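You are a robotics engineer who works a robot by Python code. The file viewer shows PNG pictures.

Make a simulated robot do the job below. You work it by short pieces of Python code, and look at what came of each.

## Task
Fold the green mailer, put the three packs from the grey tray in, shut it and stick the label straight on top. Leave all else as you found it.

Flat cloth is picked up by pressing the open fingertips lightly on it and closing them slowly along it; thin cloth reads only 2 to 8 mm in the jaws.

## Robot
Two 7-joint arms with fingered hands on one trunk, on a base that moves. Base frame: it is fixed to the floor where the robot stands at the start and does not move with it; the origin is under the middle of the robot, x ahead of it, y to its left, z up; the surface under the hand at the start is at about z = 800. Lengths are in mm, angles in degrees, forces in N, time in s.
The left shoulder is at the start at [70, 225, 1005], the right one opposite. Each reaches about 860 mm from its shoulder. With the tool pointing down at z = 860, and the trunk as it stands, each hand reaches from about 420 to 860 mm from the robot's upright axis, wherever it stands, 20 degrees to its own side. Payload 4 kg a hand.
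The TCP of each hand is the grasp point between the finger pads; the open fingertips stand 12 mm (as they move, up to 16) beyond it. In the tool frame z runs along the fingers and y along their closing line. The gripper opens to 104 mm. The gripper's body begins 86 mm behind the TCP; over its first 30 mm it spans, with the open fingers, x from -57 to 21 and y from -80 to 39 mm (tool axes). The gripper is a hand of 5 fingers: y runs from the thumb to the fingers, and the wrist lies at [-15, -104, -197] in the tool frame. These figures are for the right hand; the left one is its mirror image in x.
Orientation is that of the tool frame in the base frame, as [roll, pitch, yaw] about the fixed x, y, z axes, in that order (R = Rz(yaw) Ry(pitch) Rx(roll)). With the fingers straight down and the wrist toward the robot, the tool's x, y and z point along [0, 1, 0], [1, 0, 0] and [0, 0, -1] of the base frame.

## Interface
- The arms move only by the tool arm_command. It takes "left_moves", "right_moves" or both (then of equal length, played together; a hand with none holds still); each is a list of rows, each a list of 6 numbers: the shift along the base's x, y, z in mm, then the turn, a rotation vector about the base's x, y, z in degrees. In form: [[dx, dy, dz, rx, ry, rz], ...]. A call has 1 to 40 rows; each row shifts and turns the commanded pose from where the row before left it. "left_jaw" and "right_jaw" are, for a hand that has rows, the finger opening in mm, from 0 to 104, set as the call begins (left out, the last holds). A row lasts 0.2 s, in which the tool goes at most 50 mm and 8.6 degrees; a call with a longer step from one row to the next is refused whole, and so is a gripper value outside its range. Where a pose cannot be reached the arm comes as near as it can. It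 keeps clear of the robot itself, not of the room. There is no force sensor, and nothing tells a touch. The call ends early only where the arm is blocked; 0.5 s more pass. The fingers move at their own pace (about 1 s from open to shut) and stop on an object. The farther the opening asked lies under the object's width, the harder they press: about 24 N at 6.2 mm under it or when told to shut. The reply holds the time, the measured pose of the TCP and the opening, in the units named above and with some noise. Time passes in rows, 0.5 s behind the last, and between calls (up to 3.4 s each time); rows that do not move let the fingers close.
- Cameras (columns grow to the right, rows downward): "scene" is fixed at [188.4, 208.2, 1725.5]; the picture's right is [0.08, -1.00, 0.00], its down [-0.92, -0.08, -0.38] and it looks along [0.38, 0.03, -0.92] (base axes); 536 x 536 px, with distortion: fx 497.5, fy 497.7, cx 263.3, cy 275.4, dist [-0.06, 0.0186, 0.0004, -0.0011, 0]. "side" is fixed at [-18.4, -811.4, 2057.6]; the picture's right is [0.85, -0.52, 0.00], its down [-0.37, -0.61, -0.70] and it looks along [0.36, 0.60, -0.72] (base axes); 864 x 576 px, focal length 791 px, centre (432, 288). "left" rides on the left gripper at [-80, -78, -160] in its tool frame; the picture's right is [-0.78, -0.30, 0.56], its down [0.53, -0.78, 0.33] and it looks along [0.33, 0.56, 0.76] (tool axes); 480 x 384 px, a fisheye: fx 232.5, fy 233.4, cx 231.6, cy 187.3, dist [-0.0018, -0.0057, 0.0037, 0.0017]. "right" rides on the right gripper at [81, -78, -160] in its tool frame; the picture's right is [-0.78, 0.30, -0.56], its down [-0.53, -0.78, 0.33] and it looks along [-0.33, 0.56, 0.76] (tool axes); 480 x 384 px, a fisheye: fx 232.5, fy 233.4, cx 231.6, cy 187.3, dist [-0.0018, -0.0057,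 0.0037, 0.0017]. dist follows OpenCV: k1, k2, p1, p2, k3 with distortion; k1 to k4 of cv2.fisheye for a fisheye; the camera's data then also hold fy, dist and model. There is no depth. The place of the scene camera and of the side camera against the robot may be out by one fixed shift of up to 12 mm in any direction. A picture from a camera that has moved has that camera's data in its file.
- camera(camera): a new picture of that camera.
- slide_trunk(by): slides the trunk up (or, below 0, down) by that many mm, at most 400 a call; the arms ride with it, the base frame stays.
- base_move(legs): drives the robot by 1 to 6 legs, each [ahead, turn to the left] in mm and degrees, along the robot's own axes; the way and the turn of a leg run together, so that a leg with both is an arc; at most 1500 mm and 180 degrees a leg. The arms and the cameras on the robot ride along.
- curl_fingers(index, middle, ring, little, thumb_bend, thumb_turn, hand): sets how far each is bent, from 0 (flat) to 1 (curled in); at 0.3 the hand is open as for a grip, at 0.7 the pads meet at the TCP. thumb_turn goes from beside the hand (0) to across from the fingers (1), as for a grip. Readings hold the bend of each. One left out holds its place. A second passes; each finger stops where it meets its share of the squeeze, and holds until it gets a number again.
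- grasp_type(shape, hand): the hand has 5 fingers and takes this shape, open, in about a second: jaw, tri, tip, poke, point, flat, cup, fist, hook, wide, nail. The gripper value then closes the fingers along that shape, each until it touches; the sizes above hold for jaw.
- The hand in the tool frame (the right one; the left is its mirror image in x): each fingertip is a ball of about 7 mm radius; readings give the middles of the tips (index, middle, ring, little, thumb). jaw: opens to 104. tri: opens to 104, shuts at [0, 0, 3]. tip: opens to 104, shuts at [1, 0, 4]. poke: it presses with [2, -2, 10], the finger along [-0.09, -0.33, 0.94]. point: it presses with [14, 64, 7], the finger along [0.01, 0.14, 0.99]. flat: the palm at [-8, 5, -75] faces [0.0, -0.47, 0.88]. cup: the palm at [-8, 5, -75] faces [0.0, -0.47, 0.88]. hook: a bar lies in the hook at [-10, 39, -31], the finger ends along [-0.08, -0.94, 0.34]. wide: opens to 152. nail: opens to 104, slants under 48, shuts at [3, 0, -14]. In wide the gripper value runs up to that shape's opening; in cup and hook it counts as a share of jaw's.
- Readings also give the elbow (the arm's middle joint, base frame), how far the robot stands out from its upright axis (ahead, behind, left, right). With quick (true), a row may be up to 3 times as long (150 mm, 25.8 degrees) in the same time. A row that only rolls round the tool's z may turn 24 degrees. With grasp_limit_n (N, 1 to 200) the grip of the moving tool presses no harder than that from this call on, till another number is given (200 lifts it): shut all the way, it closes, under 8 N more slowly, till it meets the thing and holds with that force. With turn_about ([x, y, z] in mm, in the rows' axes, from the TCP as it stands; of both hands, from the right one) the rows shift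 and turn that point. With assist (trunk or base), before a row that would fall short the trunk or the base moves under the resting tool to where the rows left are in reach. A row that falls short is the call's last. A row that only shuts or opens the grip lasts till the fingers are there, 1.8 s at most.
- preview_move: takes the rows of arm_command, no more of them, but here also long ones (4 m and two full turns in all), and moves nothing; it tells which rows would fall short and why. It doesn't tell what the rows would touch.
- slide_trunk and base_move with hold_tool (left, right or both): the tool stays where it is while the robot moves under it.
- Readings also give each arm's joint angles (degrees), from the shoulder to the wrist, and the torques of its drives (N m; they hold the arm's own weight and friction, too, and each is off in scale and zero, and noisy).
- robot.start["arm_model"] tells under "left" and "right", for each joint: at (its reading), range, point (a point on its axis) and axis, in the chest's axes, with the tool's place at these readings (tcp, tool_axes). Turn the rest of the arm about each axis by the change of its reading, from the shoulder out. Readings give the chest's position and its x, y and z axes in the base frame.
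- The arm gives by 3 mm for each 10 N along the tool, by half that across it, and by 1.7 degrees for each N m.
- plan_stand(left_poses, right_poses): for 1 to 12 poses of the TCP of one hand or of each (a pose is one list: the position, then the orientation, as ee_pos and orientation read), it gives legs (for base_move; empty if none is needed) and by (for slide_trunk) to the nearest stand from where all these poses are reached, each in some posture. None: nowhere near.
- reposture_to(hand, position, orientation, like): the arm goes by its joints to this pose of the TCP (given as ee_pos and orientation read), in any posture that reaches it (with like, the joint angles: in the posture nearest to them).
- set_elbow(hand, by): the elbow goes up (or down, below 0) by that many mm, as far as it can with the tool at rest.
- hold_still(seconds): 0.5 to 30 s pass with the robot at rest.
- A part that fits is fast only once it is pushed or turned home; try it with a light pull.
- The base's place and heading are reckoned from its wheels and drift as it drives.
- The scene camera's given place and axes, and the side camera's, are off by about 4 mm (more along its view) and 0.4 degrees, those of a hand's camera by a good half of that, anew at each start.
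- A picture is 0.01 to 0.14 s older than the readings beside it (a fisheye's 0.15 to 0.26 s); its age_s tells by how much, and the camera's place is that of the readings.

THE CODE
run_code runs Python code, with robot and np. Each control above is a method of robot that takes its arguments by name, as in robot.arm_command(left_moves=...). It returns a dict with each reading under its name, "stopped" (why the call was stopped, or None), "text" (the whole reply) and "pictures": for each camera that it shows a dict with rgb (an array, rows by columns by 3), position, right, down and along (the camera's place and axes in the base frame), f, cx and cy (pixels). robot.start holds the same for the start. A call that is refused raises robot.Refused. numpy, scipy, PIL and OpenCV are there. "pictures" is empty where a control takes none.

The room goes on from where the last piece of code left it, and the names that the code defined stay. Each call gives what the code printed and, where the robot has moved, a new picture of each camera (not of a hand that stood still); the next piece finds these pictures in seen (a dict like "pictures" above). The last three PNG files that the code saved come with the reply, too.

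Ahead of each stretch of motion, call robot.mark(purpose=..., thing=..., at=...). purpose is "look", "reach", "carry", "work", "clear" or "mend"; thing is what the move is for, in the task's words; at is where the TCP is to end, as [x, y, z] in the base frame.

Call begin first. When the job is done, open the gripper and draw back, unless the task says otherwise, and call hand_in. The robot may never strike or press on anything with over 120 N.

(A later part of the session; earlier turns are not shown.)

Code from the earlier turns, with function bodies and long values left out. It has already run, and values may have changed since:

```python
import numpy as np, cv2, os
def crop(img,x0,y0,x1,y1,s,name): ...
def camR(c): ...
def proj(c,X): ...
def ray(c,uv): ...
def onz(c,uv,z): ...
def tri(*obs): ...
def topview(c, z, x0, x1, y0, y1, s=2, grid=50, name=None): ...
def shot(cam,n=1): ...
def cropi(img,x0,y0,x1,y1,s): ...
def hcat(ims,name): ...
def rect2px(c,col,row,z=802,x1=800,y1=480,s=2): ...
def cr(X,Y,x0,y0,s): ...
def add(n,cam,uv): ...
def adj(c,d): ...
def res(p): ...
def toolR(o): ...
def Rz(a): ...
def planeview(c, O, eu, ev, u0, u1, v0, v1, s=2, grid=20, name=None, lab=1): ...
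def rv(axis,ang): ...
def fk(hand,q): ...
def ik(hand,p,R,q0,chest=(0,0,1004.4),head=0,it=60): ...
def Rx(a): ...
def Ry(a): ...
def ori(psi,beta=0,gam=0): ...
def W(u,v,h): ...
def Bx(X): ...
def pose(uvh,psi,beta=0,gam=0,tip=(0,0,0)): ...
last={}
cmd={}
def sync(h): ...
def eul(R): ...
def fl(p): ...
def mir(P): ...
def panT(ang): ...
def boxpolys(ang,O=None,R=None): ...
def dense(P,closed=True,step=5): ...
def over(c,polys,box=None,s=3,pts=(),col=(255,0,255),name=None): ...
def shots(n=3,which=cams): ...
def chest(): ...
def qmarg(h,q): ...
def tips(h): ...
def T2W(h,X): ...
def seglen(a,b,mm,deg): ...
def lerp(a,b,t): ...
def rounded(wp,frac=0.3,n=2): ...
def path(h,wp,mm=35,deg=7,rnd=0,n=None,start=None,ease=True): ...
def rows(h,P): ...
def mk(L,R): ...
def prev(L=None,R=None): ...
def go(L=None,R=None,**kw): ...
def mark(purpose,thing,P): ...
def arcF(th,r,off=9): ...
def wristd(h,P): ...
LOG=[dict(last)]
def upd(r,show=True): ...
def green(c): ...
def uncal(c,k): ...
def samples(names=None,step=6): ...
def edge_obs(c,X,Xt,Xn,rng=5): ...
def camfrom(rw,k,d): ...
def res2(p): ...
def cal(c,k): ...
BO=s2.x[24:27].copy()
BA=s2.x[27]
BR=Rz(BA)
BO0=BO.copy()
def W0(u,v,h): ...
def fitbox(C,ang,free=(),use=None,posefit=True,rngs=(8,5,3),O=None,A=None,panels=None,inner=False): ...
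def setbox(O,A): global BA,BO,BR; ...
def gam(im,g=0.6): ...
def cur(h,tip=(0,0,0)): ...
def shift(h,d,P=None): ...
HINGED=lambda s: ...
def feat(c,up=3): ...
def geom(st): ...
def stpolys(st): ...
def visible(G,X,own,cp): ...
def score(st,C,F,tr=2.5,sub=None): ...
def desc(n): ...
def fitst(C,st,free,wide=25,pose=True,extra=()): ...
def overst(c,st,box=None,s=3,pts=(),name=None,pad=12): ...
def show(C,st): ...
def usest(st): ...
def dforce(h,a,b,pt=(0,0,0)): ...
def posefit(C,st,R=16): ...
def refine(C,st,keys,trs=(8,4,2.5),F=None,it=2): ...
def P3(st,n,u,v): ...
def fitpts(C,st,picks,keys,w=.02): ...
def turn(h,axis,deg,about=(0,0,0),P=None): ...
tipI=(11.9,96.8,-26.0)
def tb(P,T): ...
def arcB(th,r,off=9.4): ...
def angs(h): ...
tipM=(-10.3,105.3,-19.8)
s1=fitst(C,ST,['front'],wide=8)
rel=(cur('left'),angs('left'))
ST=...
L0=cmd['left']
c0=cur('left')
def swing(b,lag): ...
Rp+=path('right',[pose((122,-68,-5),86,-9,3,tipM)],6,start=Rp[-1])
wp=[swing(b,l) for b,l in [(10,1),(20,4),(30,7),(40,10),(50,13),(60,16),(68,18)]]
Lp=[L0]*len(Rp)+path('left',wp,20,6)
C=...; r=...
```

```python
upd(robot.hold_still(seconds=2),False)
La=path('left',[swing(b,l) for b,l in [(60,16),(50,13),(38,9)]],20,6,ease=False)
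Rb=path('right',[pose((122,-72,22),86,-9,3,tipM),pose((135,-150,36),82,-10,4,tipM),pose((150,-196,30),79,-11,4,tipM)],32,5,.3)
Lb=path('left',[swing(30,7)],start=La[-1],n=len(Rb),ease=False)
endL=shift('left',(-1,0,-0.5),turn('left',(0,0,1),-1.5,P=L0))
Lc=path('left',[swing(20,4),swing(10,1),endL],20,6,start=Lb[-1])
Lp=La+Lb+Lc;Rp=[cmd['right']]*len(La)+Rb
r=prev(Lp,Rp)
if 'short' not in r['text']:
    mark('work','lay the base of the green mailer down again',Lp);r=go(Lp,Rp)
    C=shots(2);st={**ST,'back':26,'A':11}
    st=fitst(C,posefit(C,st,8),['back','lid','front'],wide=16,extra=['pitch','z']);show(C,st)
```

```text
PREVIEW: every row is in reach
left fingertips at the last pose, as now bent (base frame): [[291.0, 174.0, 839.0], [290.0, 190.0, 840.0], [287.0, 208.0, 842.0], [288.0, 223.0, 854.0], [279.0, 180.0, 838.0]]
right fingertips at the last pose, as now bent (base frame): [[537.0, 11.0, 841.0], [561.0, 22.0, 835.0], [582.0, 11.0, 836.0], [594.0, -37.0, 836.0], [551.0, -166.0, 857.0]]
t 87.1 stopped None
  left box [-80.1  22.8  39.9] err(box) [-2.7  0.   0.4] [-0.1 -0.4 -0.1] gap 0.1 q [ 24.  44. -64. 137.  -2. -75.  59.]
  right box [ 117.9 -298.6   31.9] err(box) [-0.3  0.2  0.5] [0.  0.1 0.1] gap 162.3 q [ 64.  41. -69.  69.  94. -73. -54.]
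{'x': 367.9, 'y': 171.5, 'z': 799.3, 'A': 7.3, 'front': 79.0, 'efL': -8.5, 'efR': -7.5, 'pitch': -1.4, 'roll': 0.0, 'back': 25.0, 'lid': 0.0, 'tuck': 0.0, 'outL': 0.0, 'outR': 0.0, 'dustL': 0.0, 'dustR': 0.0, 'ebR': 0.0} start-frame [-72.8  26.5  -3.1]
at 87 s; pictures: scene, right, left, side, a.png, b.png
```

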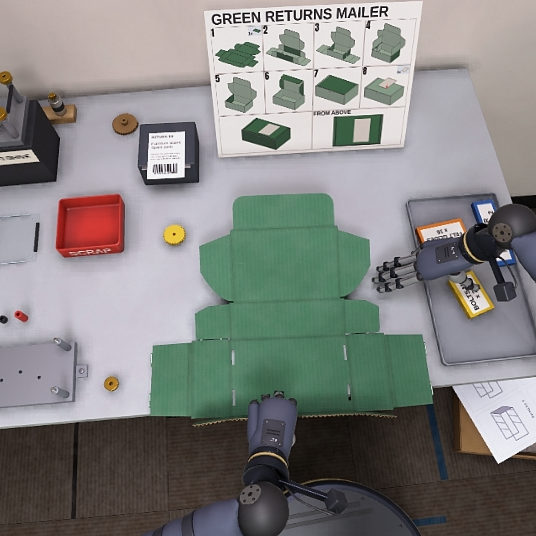

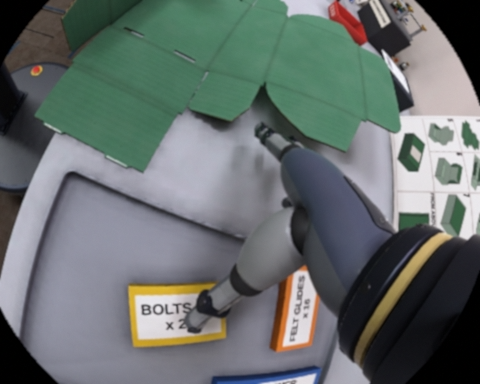

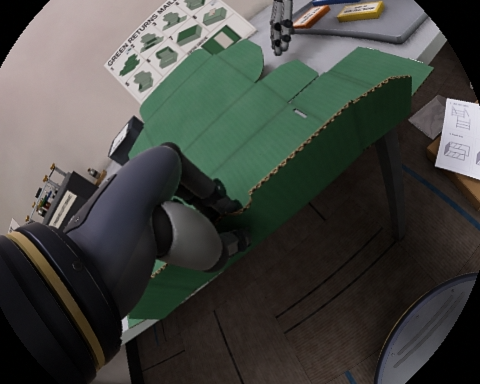

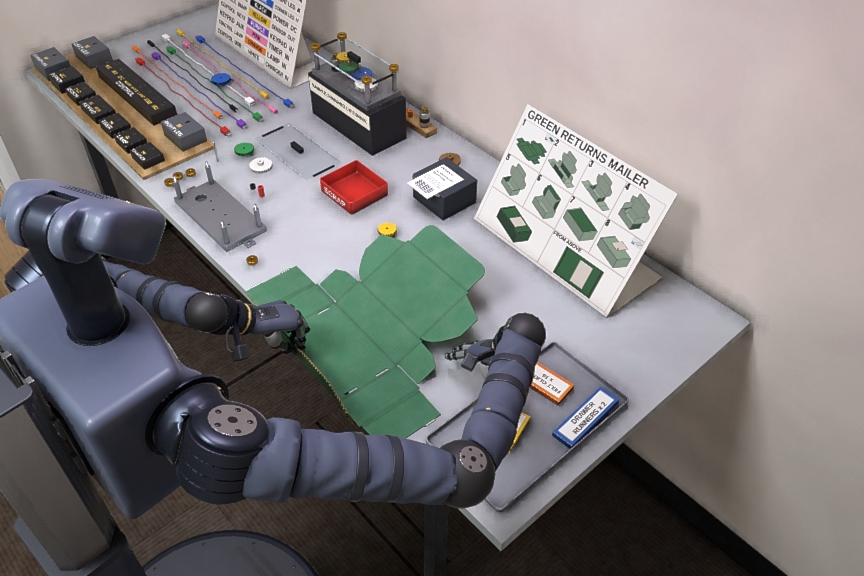

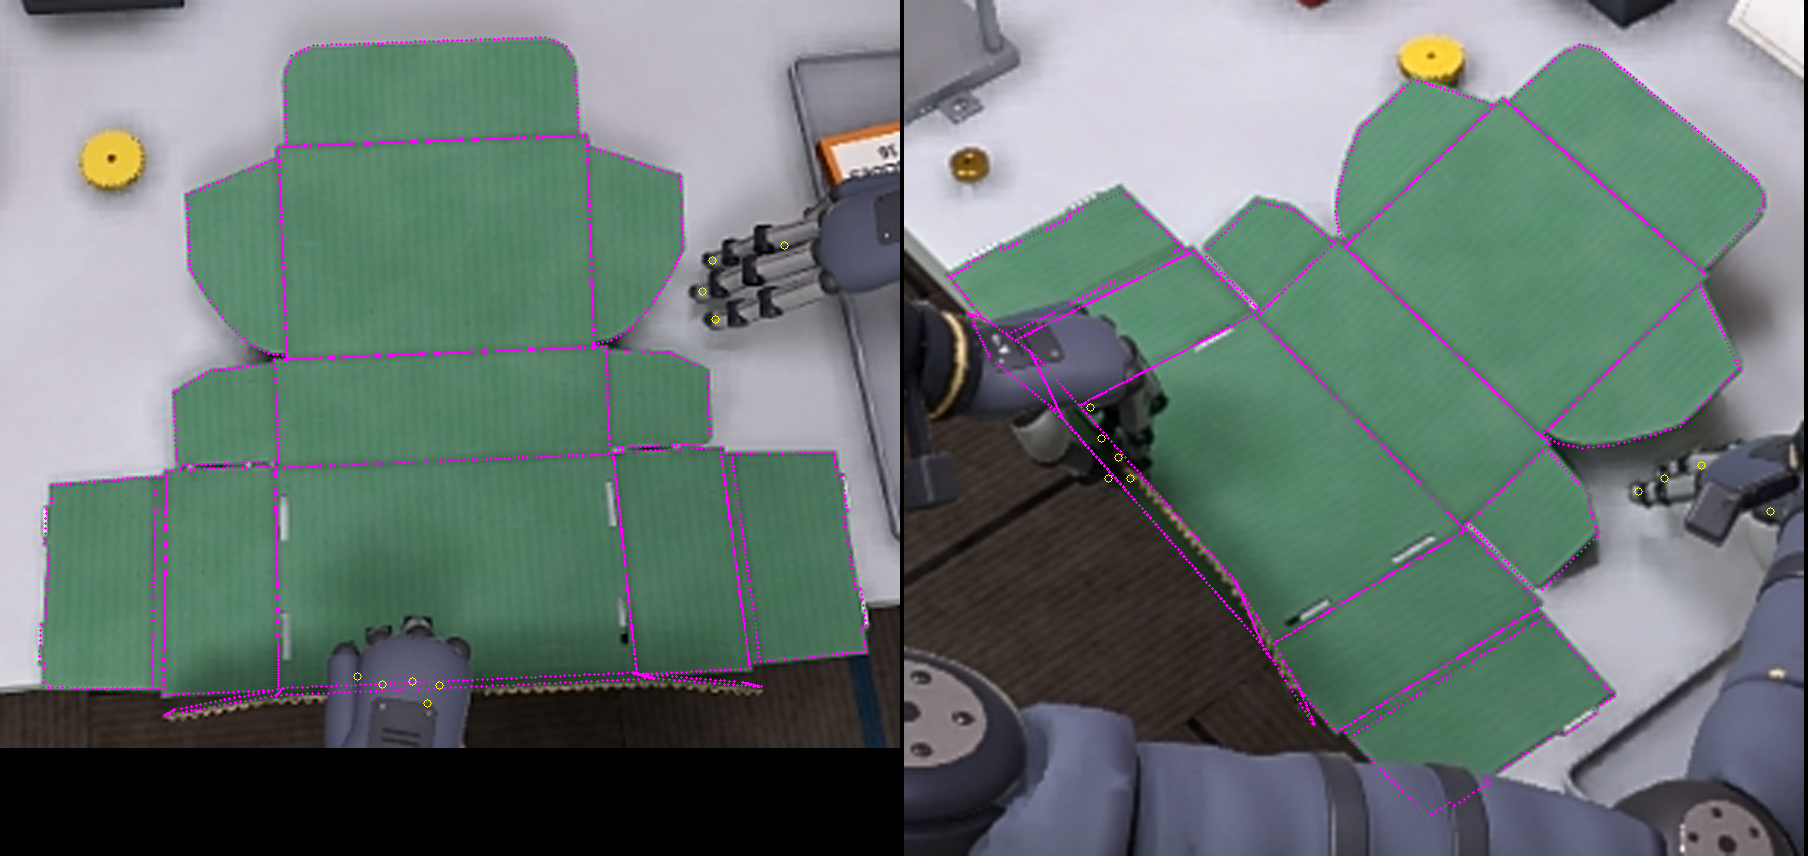

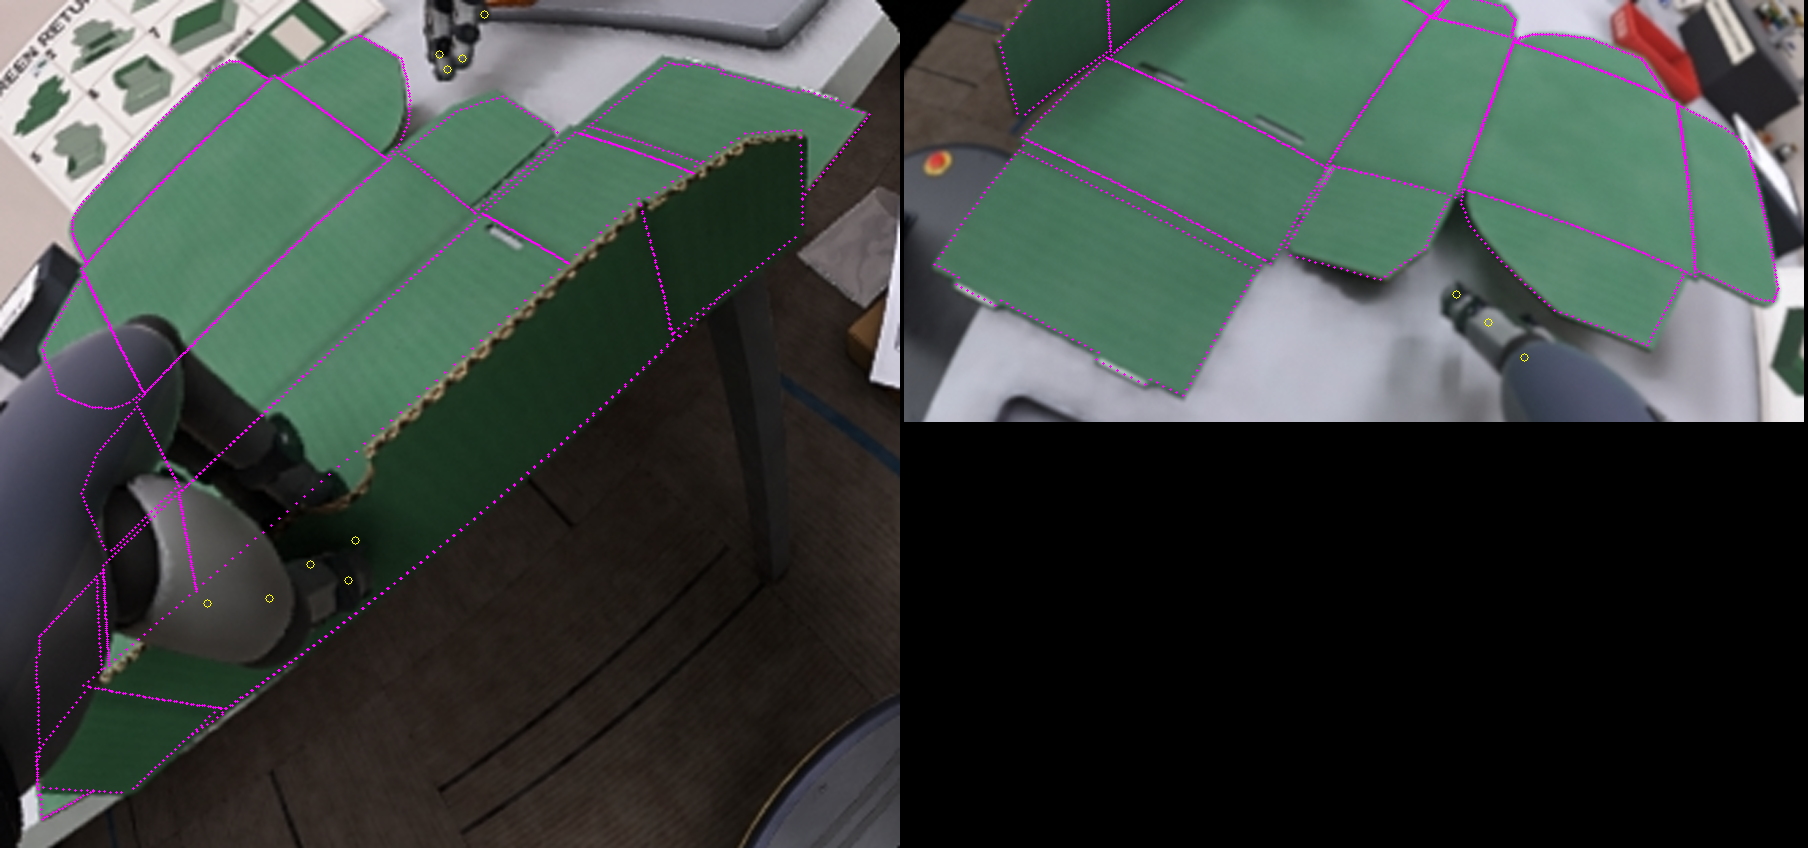

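```python
ST={**st,'z':BO0[2],'pitch':0};ST=fitst(C,ST,['back'],wide=6);usest(ST)
La=path('left',[turn('left',(0,0,1),3)],10,1.5,n=2)
mark('work','square the green mailer to the table edge',La);r=go(La)
C=shots(2,['scene','side']);ST=fitst(C,posefit(C,{**ST,'A':9.5},8),['back'],wide=6);usest(ST)
P1=path('left',[pose((-74,18,30),-9,10)],5,2,n=4)
P2=path('left',[pose((-66,10,10),-5,8),pose((-63,10,-15),-5,8)],9,3,start=P1[-1])
mark('work','hold down the base of the green mailer',P2);r=go(P1+P2,left_jaw=104)
print(last['left_fingertips'],dforce('left',LOG[-2],LOG[-1],(5,59,11)))
C=shots(2);ST=fitst(C,posefit(C,ST,8),['back','lid','front'],wide=10);usest(ST);show(C,ST)
print([Bx(t) for t in tips('right')],[Bx(t) for t in tips('left')])
```

```text
{'x': 367.3, 'y': 170.8, 'z': 802.4, 'A': 7.5, 'front': 79.0, 'efL': -8.5, 'efR': -7.5, 'pitch': 0.0, 'roll': 0.0, 'back': 22.0, 'lid': 0.0, 'tuck': 0.0, 'outL': 0.0, 'outR': 0.0, 'dustL': 0.0, 'dustR': 0.0, 'ebR': 0.0} start-frame [-73.6  26.    0. ]
t 87.8 stopped None
  left box [-79.6  20.2  39.8] err(box) [-3.2 -0.4  0.3] [-0.1 -0.4 -0.3] gap 0.1 q [ 23.  43. -63. 137.  -3. -78.  60.]
  right box [ 146.8 -282.    31.9] err(box) [-0.5  0.1  0.5] [0.  0.1 0.1] gap 162.3 q [ 64.  41. -69.  69.  94. -73. -54.]
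{'x': 366.4, 'y': 171.4, 'z': 802.4, 'A': 7.4, 'front': 79.0, 'efL': -8.5, 'efR': -7.5, 'pitch': 0.0, 'roll': 0.0, 'back': 21.5, 'lid': 0.0, 'tuck': 0.0, 'outL': 0.0, 'outR': 0.0, 'dustL': 0.0, 'dustR': 0.0, 'ebR': 0.0} start-frame [-74.2  26.8   0. ]
t 90.5 stopped None
  left box [-64.2   9.7  -3.1] err(box) [-1.2 -0.3 11.9] [-0.1 -3.3 -0.1] gap 106.9 q [ 22.  38. -65. 128.  -6. -76.  62.]
  right box [ 146.4 -282.7   32.1] err(box) [-2.6 -0.3  0.7] [-0.1 -0.1  0.2] gap 162.3 q [ 64.  41. -69.  69.  94. -73. -54.]
[[-6.6, 58.7, 3.7], [11.9, 61.1, 1.8], [26.6, 59.2, 0.1], [43.8, 54.6, -17.7], [-0.3, -60.2, 2.5]] (array([  8.9,  -3.4, -21.5]), array([-4.55,  1.15, -5.12, -7.68,  2.57, -0.94,  0.02]))
{'x': 368.6, 'y': 171.1, 'z': 802.4, 'A': 7.5, 'front': 76.0, 'efL': -8.5, 'efR': -7.5, 'pitch': 0.0, 'roll': 0.0, 'back': 20.5, 'lid': 0.5, 'tuck': 0.0, 'outL': 0.0, 'outR': 0.0, 'dustL': 0.0, 'dustR': 0.0, 'ebR': 0.0} start-frame [-72.2  25.9   0. ]
[array([ 142.93, -180.51,   39.3 ]), array([ 166.26, -176.69,   30.41]), array([ 186.92, -185.76,   34.79]), array([ 196.07, -235.93,   34.22]), array([ 134.65, -357.22,   55.58])] [array([-8.86, -1.39,  4.73]), array([-5.21, 16.84,  7.13]), array([-6.06, 31.68,  8.48]), array([-12.47,  49.48,  25.09]), array([-124.63,   15.57,  -17.36])]
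at 90 s; pictures: scene, left, side, a.png, b.png
```

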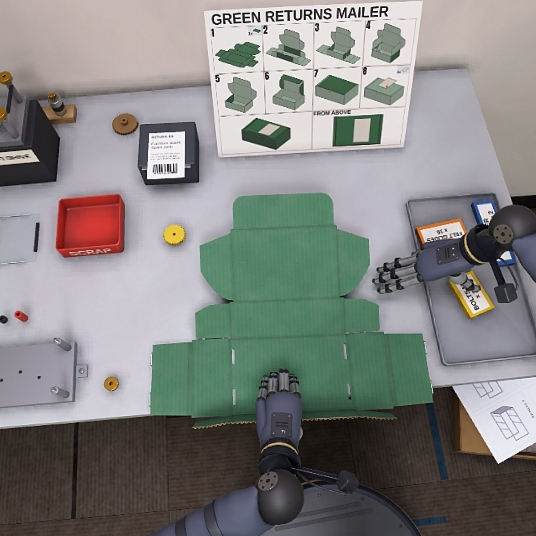

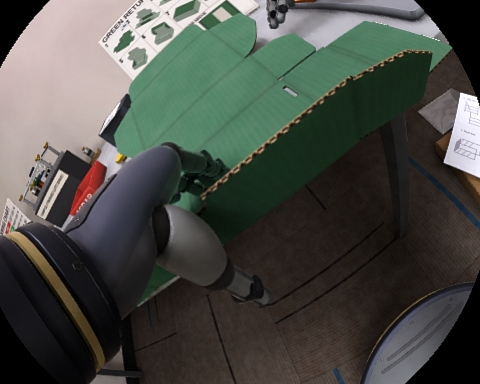

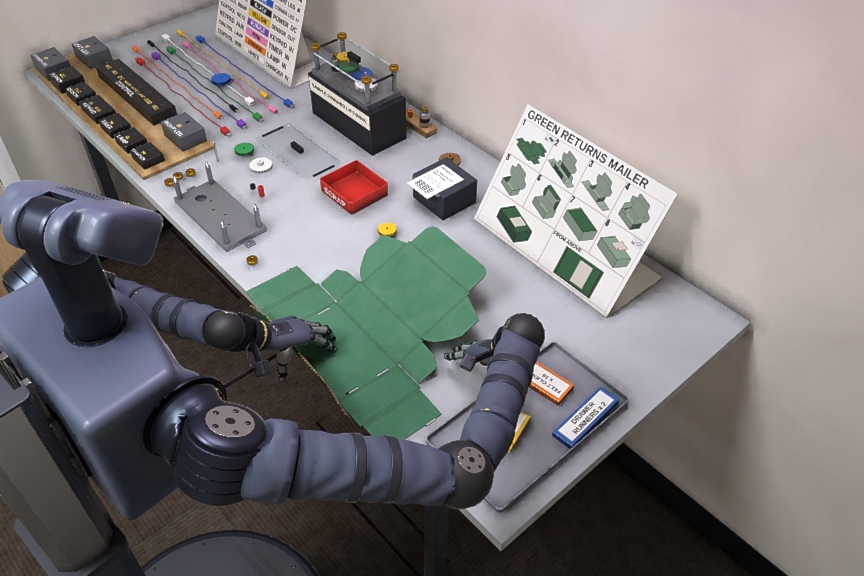

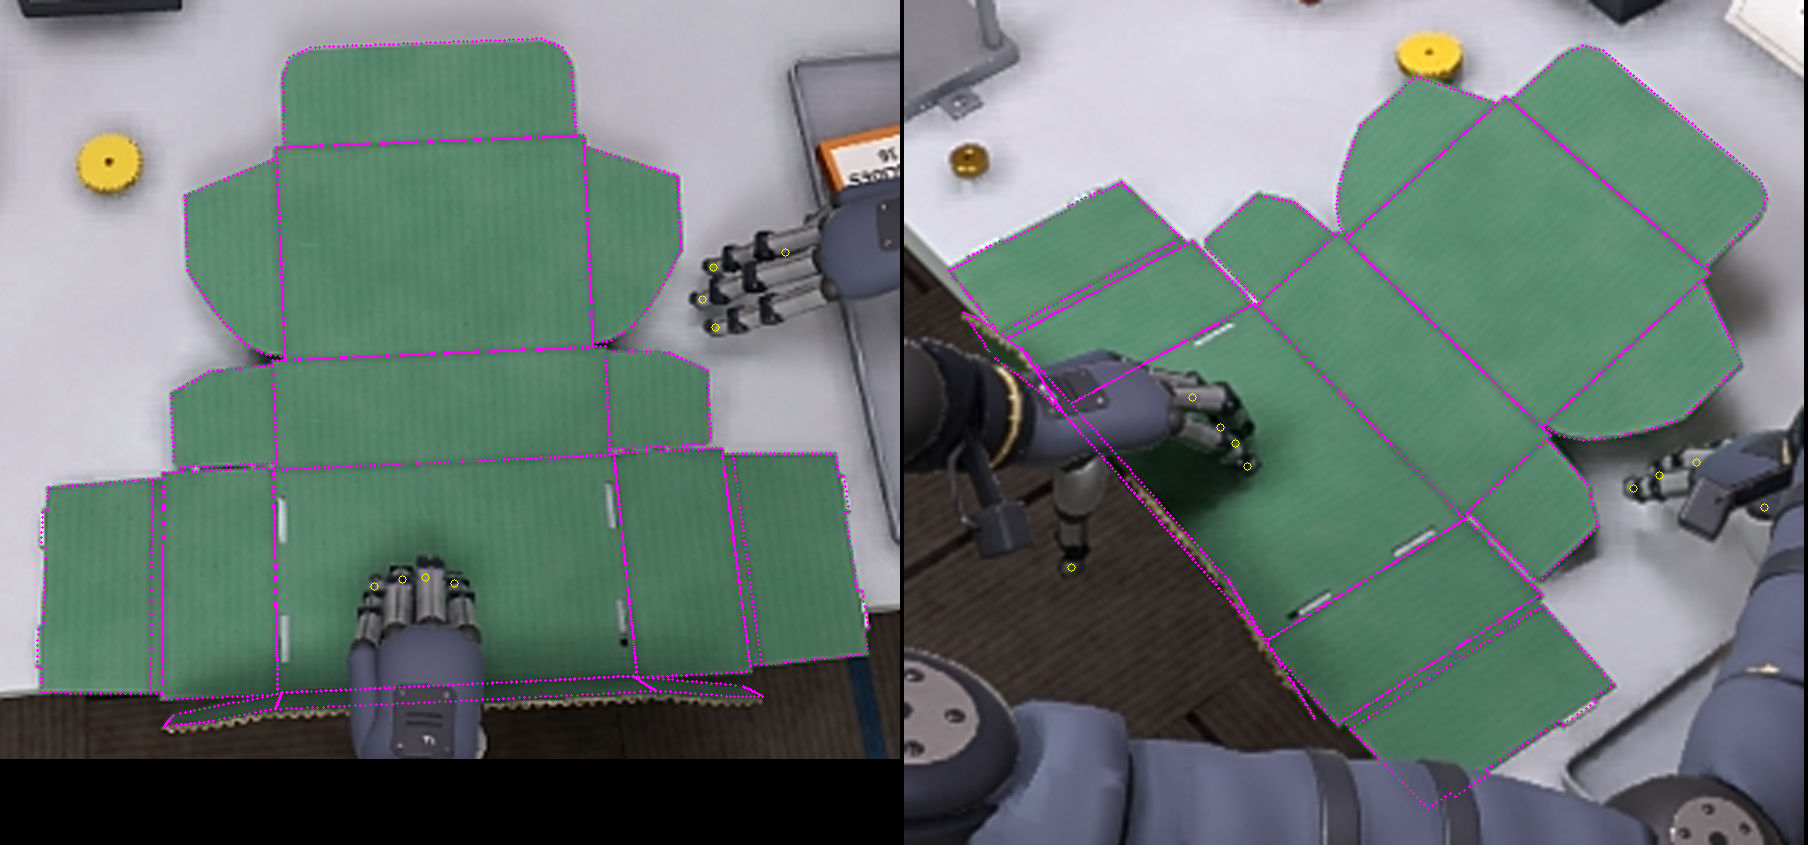

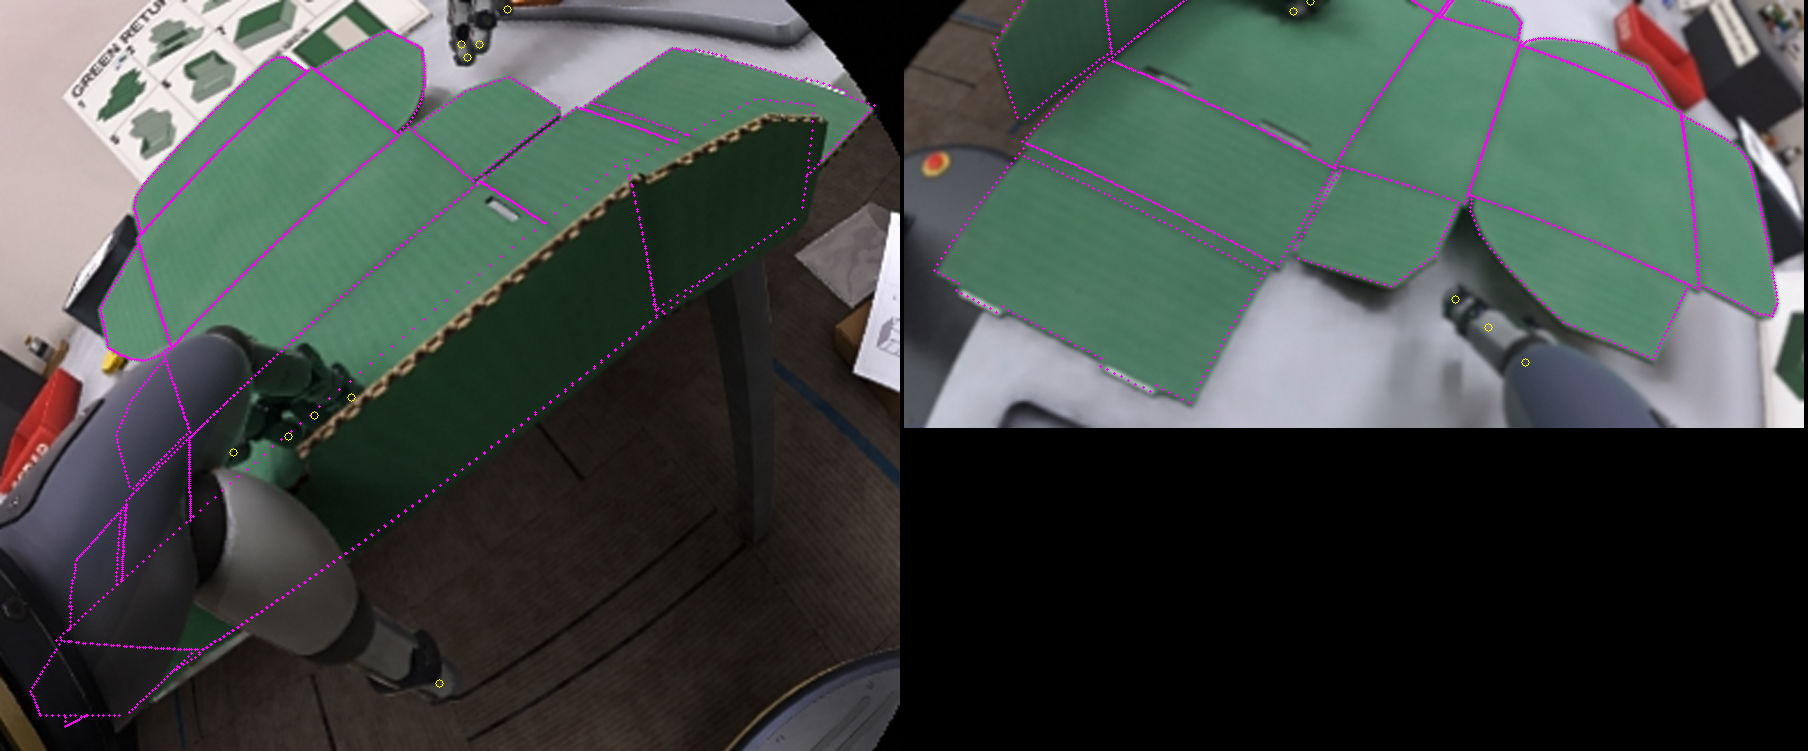

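```python
FLAT=np.array(last['right_fingertips'])
wp=[pose((150,-166,22),80,-10,5,tipI),pose((152,-145,19),80,-9,5,tipI),pose((151,-126,21),80,-8,5,tipI),pose((143,-112,27),81,-7,6,tipI),pose((133,-102,32),82,-6,7,tipI)]
wb=[pose((arcB(th,r)[0],v,arcB(th,r)[1]),psi,b,g,tipI) for th,r,v,psi,b,g in [(46,63,-96,83,-4,8),(60,61,-90,86,-2,9),(76,60,-87,90,0,10),(93,59,-85,94,0,11)]]
Rp=path('right',wp+wb,11,4)
r=prev(None,Rp);print(wristd('right',wb))
if 'short' not in r['text']:
    mark('work','fold up the back wall of the green mailer',Rp);r=go(None,Rp)
    print(last['right_fingertips'],dforce('right',LOG[-2],LOG[-1],tipI))
    C=shots(2);ST=fitst(C,{**ST,'back':88},['back','lid','dustR','ebR','front'],wide=16);usest(ST);show(C,ST)
    print([Bx(t) for t in tips('right')])
```

```text
PREVIEW: every row is in reach
right fingertips at the last pose, as now bent (base frame): [[456.0, 98.0, 862.0], [475.0, 110.0, 852.0], [499.0, 107.0, 851.0], [520.0, 62.0, 840.0], [498.0, -74.0, 842.0]]
[544. 544. 546. 545.]
t 93.9 stopped None
  left box [-63.1  12.9  -1. ] err(box) [ 2.   2.1 14. ] [ 0.2 -3.9  0.8] gap 104.5 q [ 22.  38. -65. 128.  -7. -76.  63.]
  right box [  92.7 -185.9   30.1] err(box) [ 1.9 -4.8 -1.5] [ 0.3  0.  -1.2] gap 159.7 q [ 60.  35. -68.  72. 103. -73. -56.]
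[[6.3, 94.9, -23.2], [-10.4, 106.0, -18.5], [-32.1, 98.2, -24.2], [-46.8, 50.2, -15.2], [2.0, -78.3, -8.5]] (array([-6.1,  9.7,  3.6]), array([ 0.7 , -7.79,  0.6 ,  4.2 ,  2.44, -0.15, -0.03]))
{'x': 370.3, 'y': 176.2, 'z': 802.4, 'A': 13.3, 'front': 76.0, 'efL': -8.5, 'efR': -7.5, 'pitch': 0.0, 'roll': 0.0, 'back': 93.0, 'lid': 1.0, 'tuck': 0.0, 'outL': 0.0, 'outR': 0.0, 'dustL': 0.0, 'dustR': -11.5, 'ebR': 9.5} start-frame [-69.2  30.4   0. ]
[array([  73.8 , -104.07,   54.55]), array([ 89.84, -93.74,  46.8 ]), array([ 111.8 , -102.68,   48.22]), array([ 122.05, -151.2 ,   36.33]), array([  66.38, -277.04,   38.41])]
at 94 s; pictures: scene, right, left, side, a.png, b.png
```

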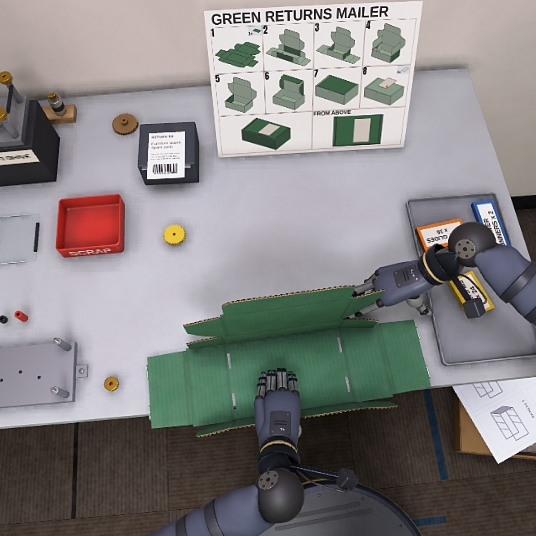

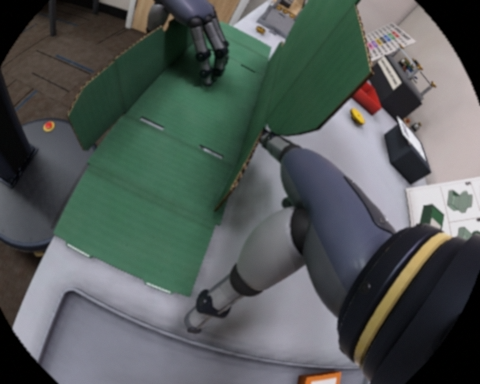

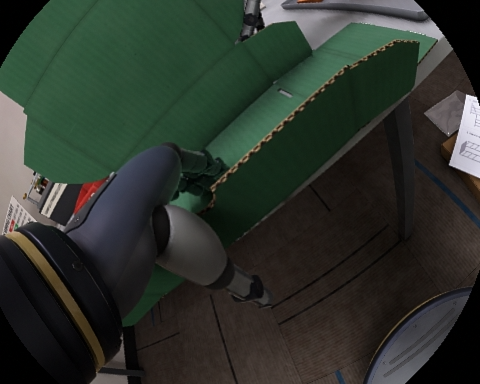

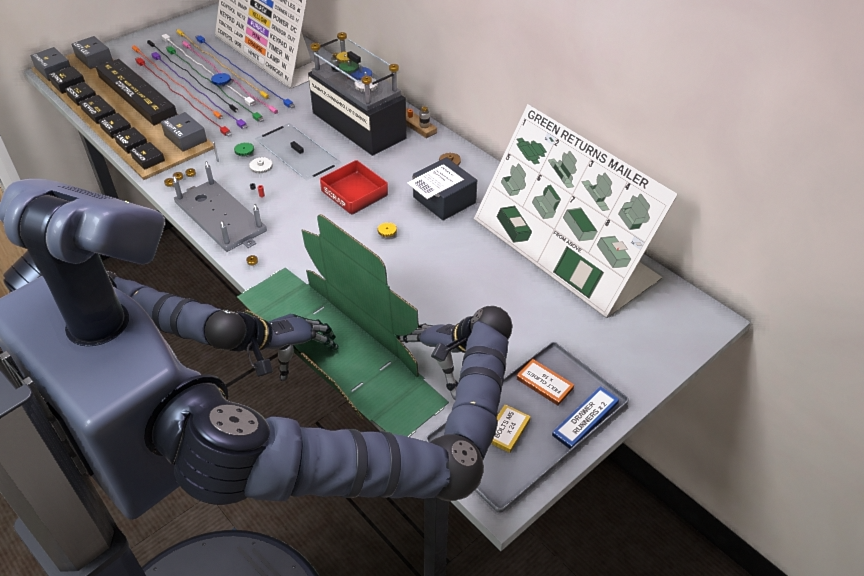

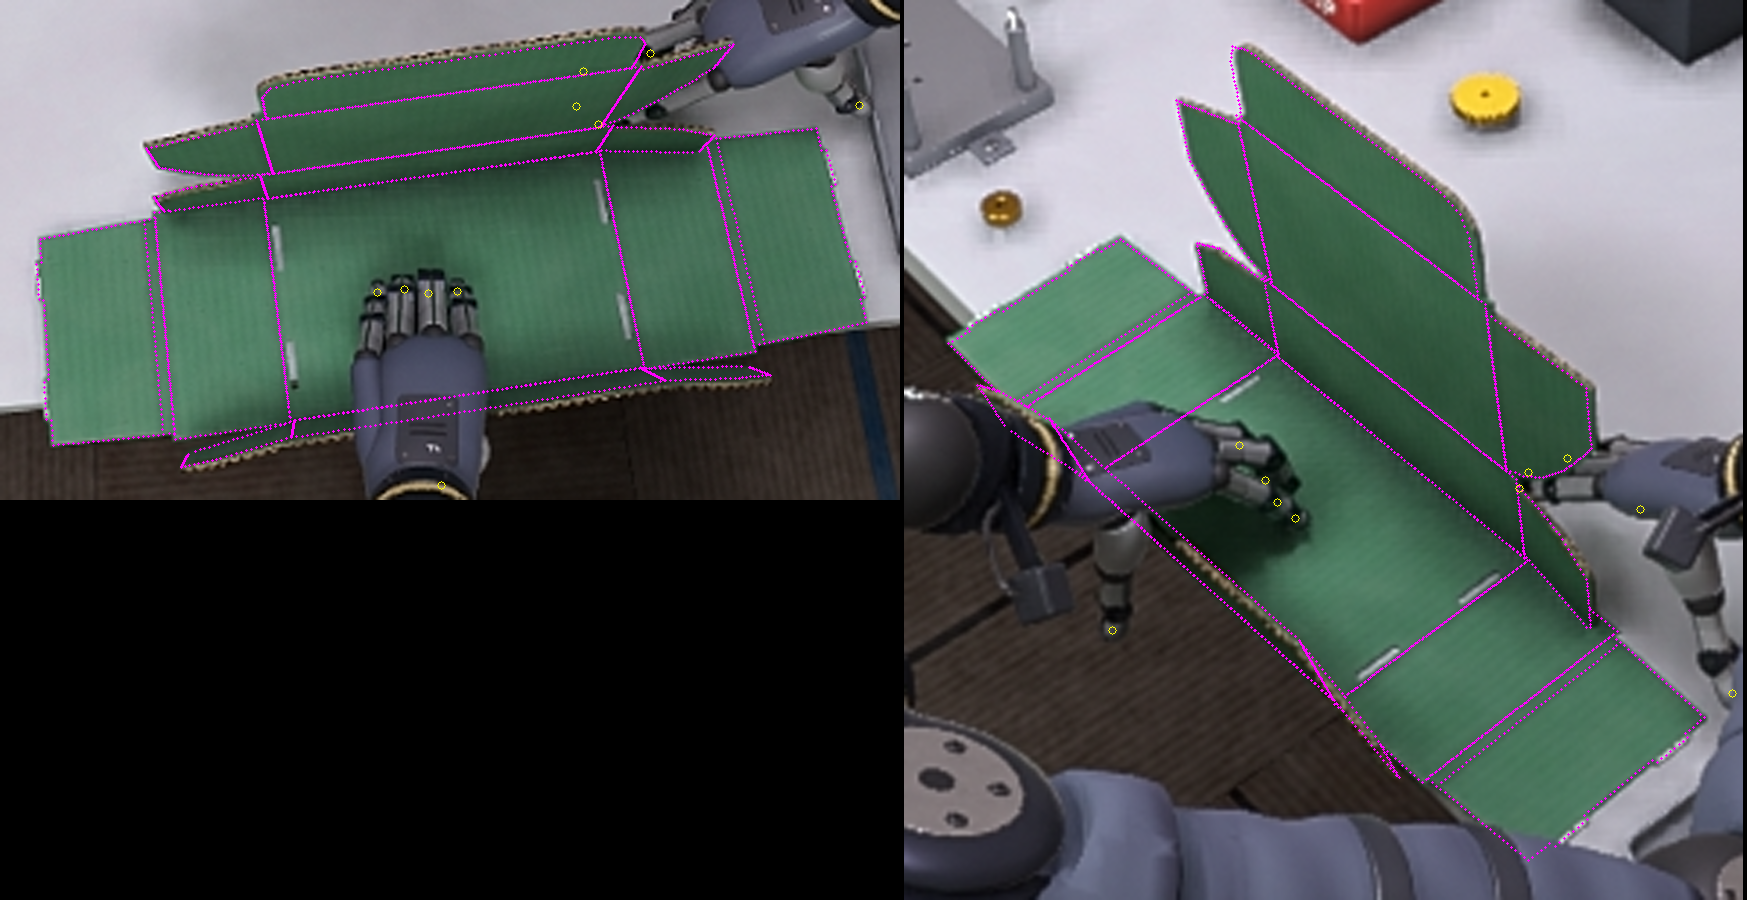

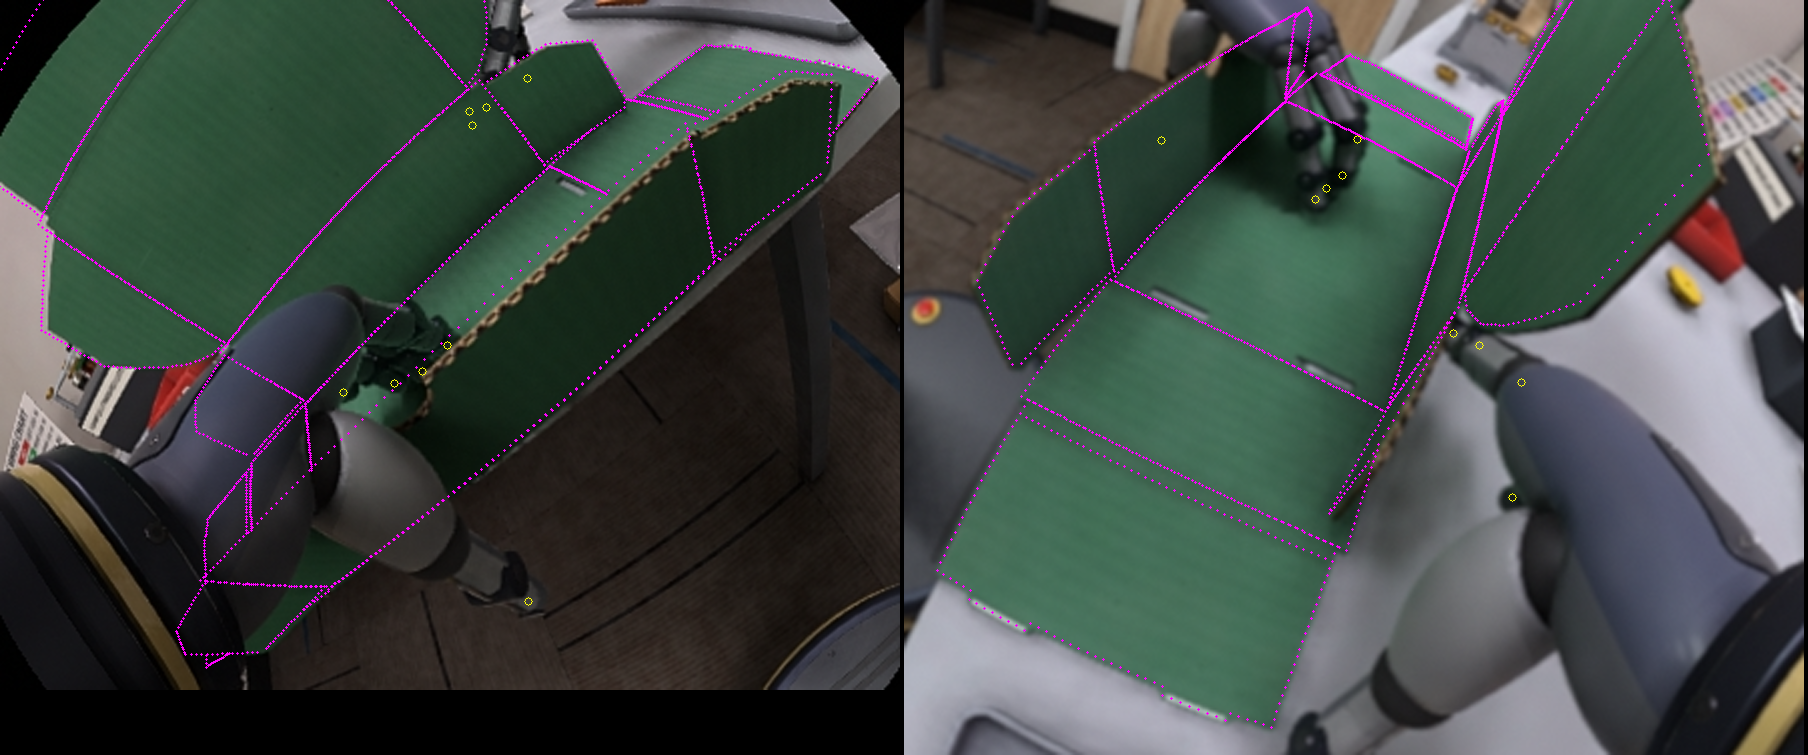

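```python
print(cur('right',tipI),angs('right'))
wp=[pose((74,-103,50),93,0,11,tipI),pose((73,-97,43),99,0,11,tipI),pose((68,-80,45),104,0,12,tipI)]
wb=[pose((arcB(th,r)[0],v,arcB(th,r)[1]),psi,b,g,tipI) for th,r,v,psi,b,g in [(112,50,-70,107,0,13),(124,52,-66,108,0,14),(135,53,-65,108,0,15)]]
Rp=path('right',wp+wb,9,3)
for P in wb: print(tb(P,FLAT).tolist())
r=prev(None,Rp);print(wristd('right',wp+wb))
if 'short' not in r['text']:
    mark('work','crease the back wall of the green mailer',Rp);r=go(None,Rp)
    print(last['right_fingertips'],dforce('right',LOG[-3],LOG[-1],tipI))
    C=shots(2);ST=fitst(C,{**ST,'back':125,'dustR':-3,'ebR':0,'front':72},['back','lid','dustR','ebR'],wide=14);usest(ST);show(C,ST)
    print([Bx(t) for t in tips('right')])
```

```text
[ 65.52 -96.91  59.41] [88.2 -0.  11. ]
[[60.0, -69.0, 50.0], [78.0, -55.0, 39.0], [101.0, -56.0, 38.0], [127.0, -99.0, 26.0], [118.0, -236.0, 31.0]]
[[49.0, -65.0, 48.0], [67.0, -51.0, 37.0], [89.0, -52.0, 36.0], [116.0, -94.0, 24.0], [109.0, -231.0, 29.0]]
[[39.0, -64.0, 44.0], [57.0, -50.0, 32.0], [80.0, -51.0, 31.0], [106.0, -93.0, 18.0], [99.0, -230.0, 25.0]]
PREVIEW: every row is in reach
right fingertips at the last pose, as now bent (base frame): [[430.0, 123.0, 842.0], [437.0, 141.0, 834.0], [460.0, 145.0, 833.0], [495.0, 110.0, 821.0], [520.0, -26.0, 827.0]]
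[571. 591. 606. 611. 607. 602.]
t 96.7 stopped None
  left box [-66.8  14.1  -0.7] err(box) [-0.2  1.5 14.3] [-0.4 -3.8  0.6] gap 105.5 q [ 22.  38. -65. 128.  -7. -76.  63.]
  right box [  74.4 -155.8   18.2] err(box) [-0.2 -0.2  2.3] [-0.1 -0.1 -0.5] gap 161.6 q [ 65.  18. -70.  48. 103. -88. -76.]
[[7.3, 97.0, -24.7], [-10.4, 106.0, -18.5], [-32.1, 98.2, -24.2], [-46.8, 50.2, -15.2], [2.0, -78.3, -8.5]] (array([-5.3,  1.9,  0.2]), array([ 0.47, -4.15, -2.64,  0.67,  0.46, -1.13, -0.22]))
{'x': 370.0, 'y': 175.5, 'z': 802.4, 'A': 13.2, 'front': 72.0, 'efL': -8.5, 'efR': -7.5, 'pitch': 0.0, 'roll': 0.0, 'back': 126.0, 'lid': 0.5, 'tuck': 0.0, 'outL': 0.0, 'outR': 0.0, 'dustL': 0.0, 'dustR': 4.5, 'ebR': 2.0} start-frame [-69.7  29.8   0. ]
[array([ 45.18, -62.82,  43.77]), array([ 57.26, -49.58,  33.21]), array([ 81.01, -50.25,  33.15]), array([106.82, -92.45,  20.75]), array([  98.96, -229.7 ,   27.04])]
at 97 s; pictures: scene, right, side, a.png, b.png
```

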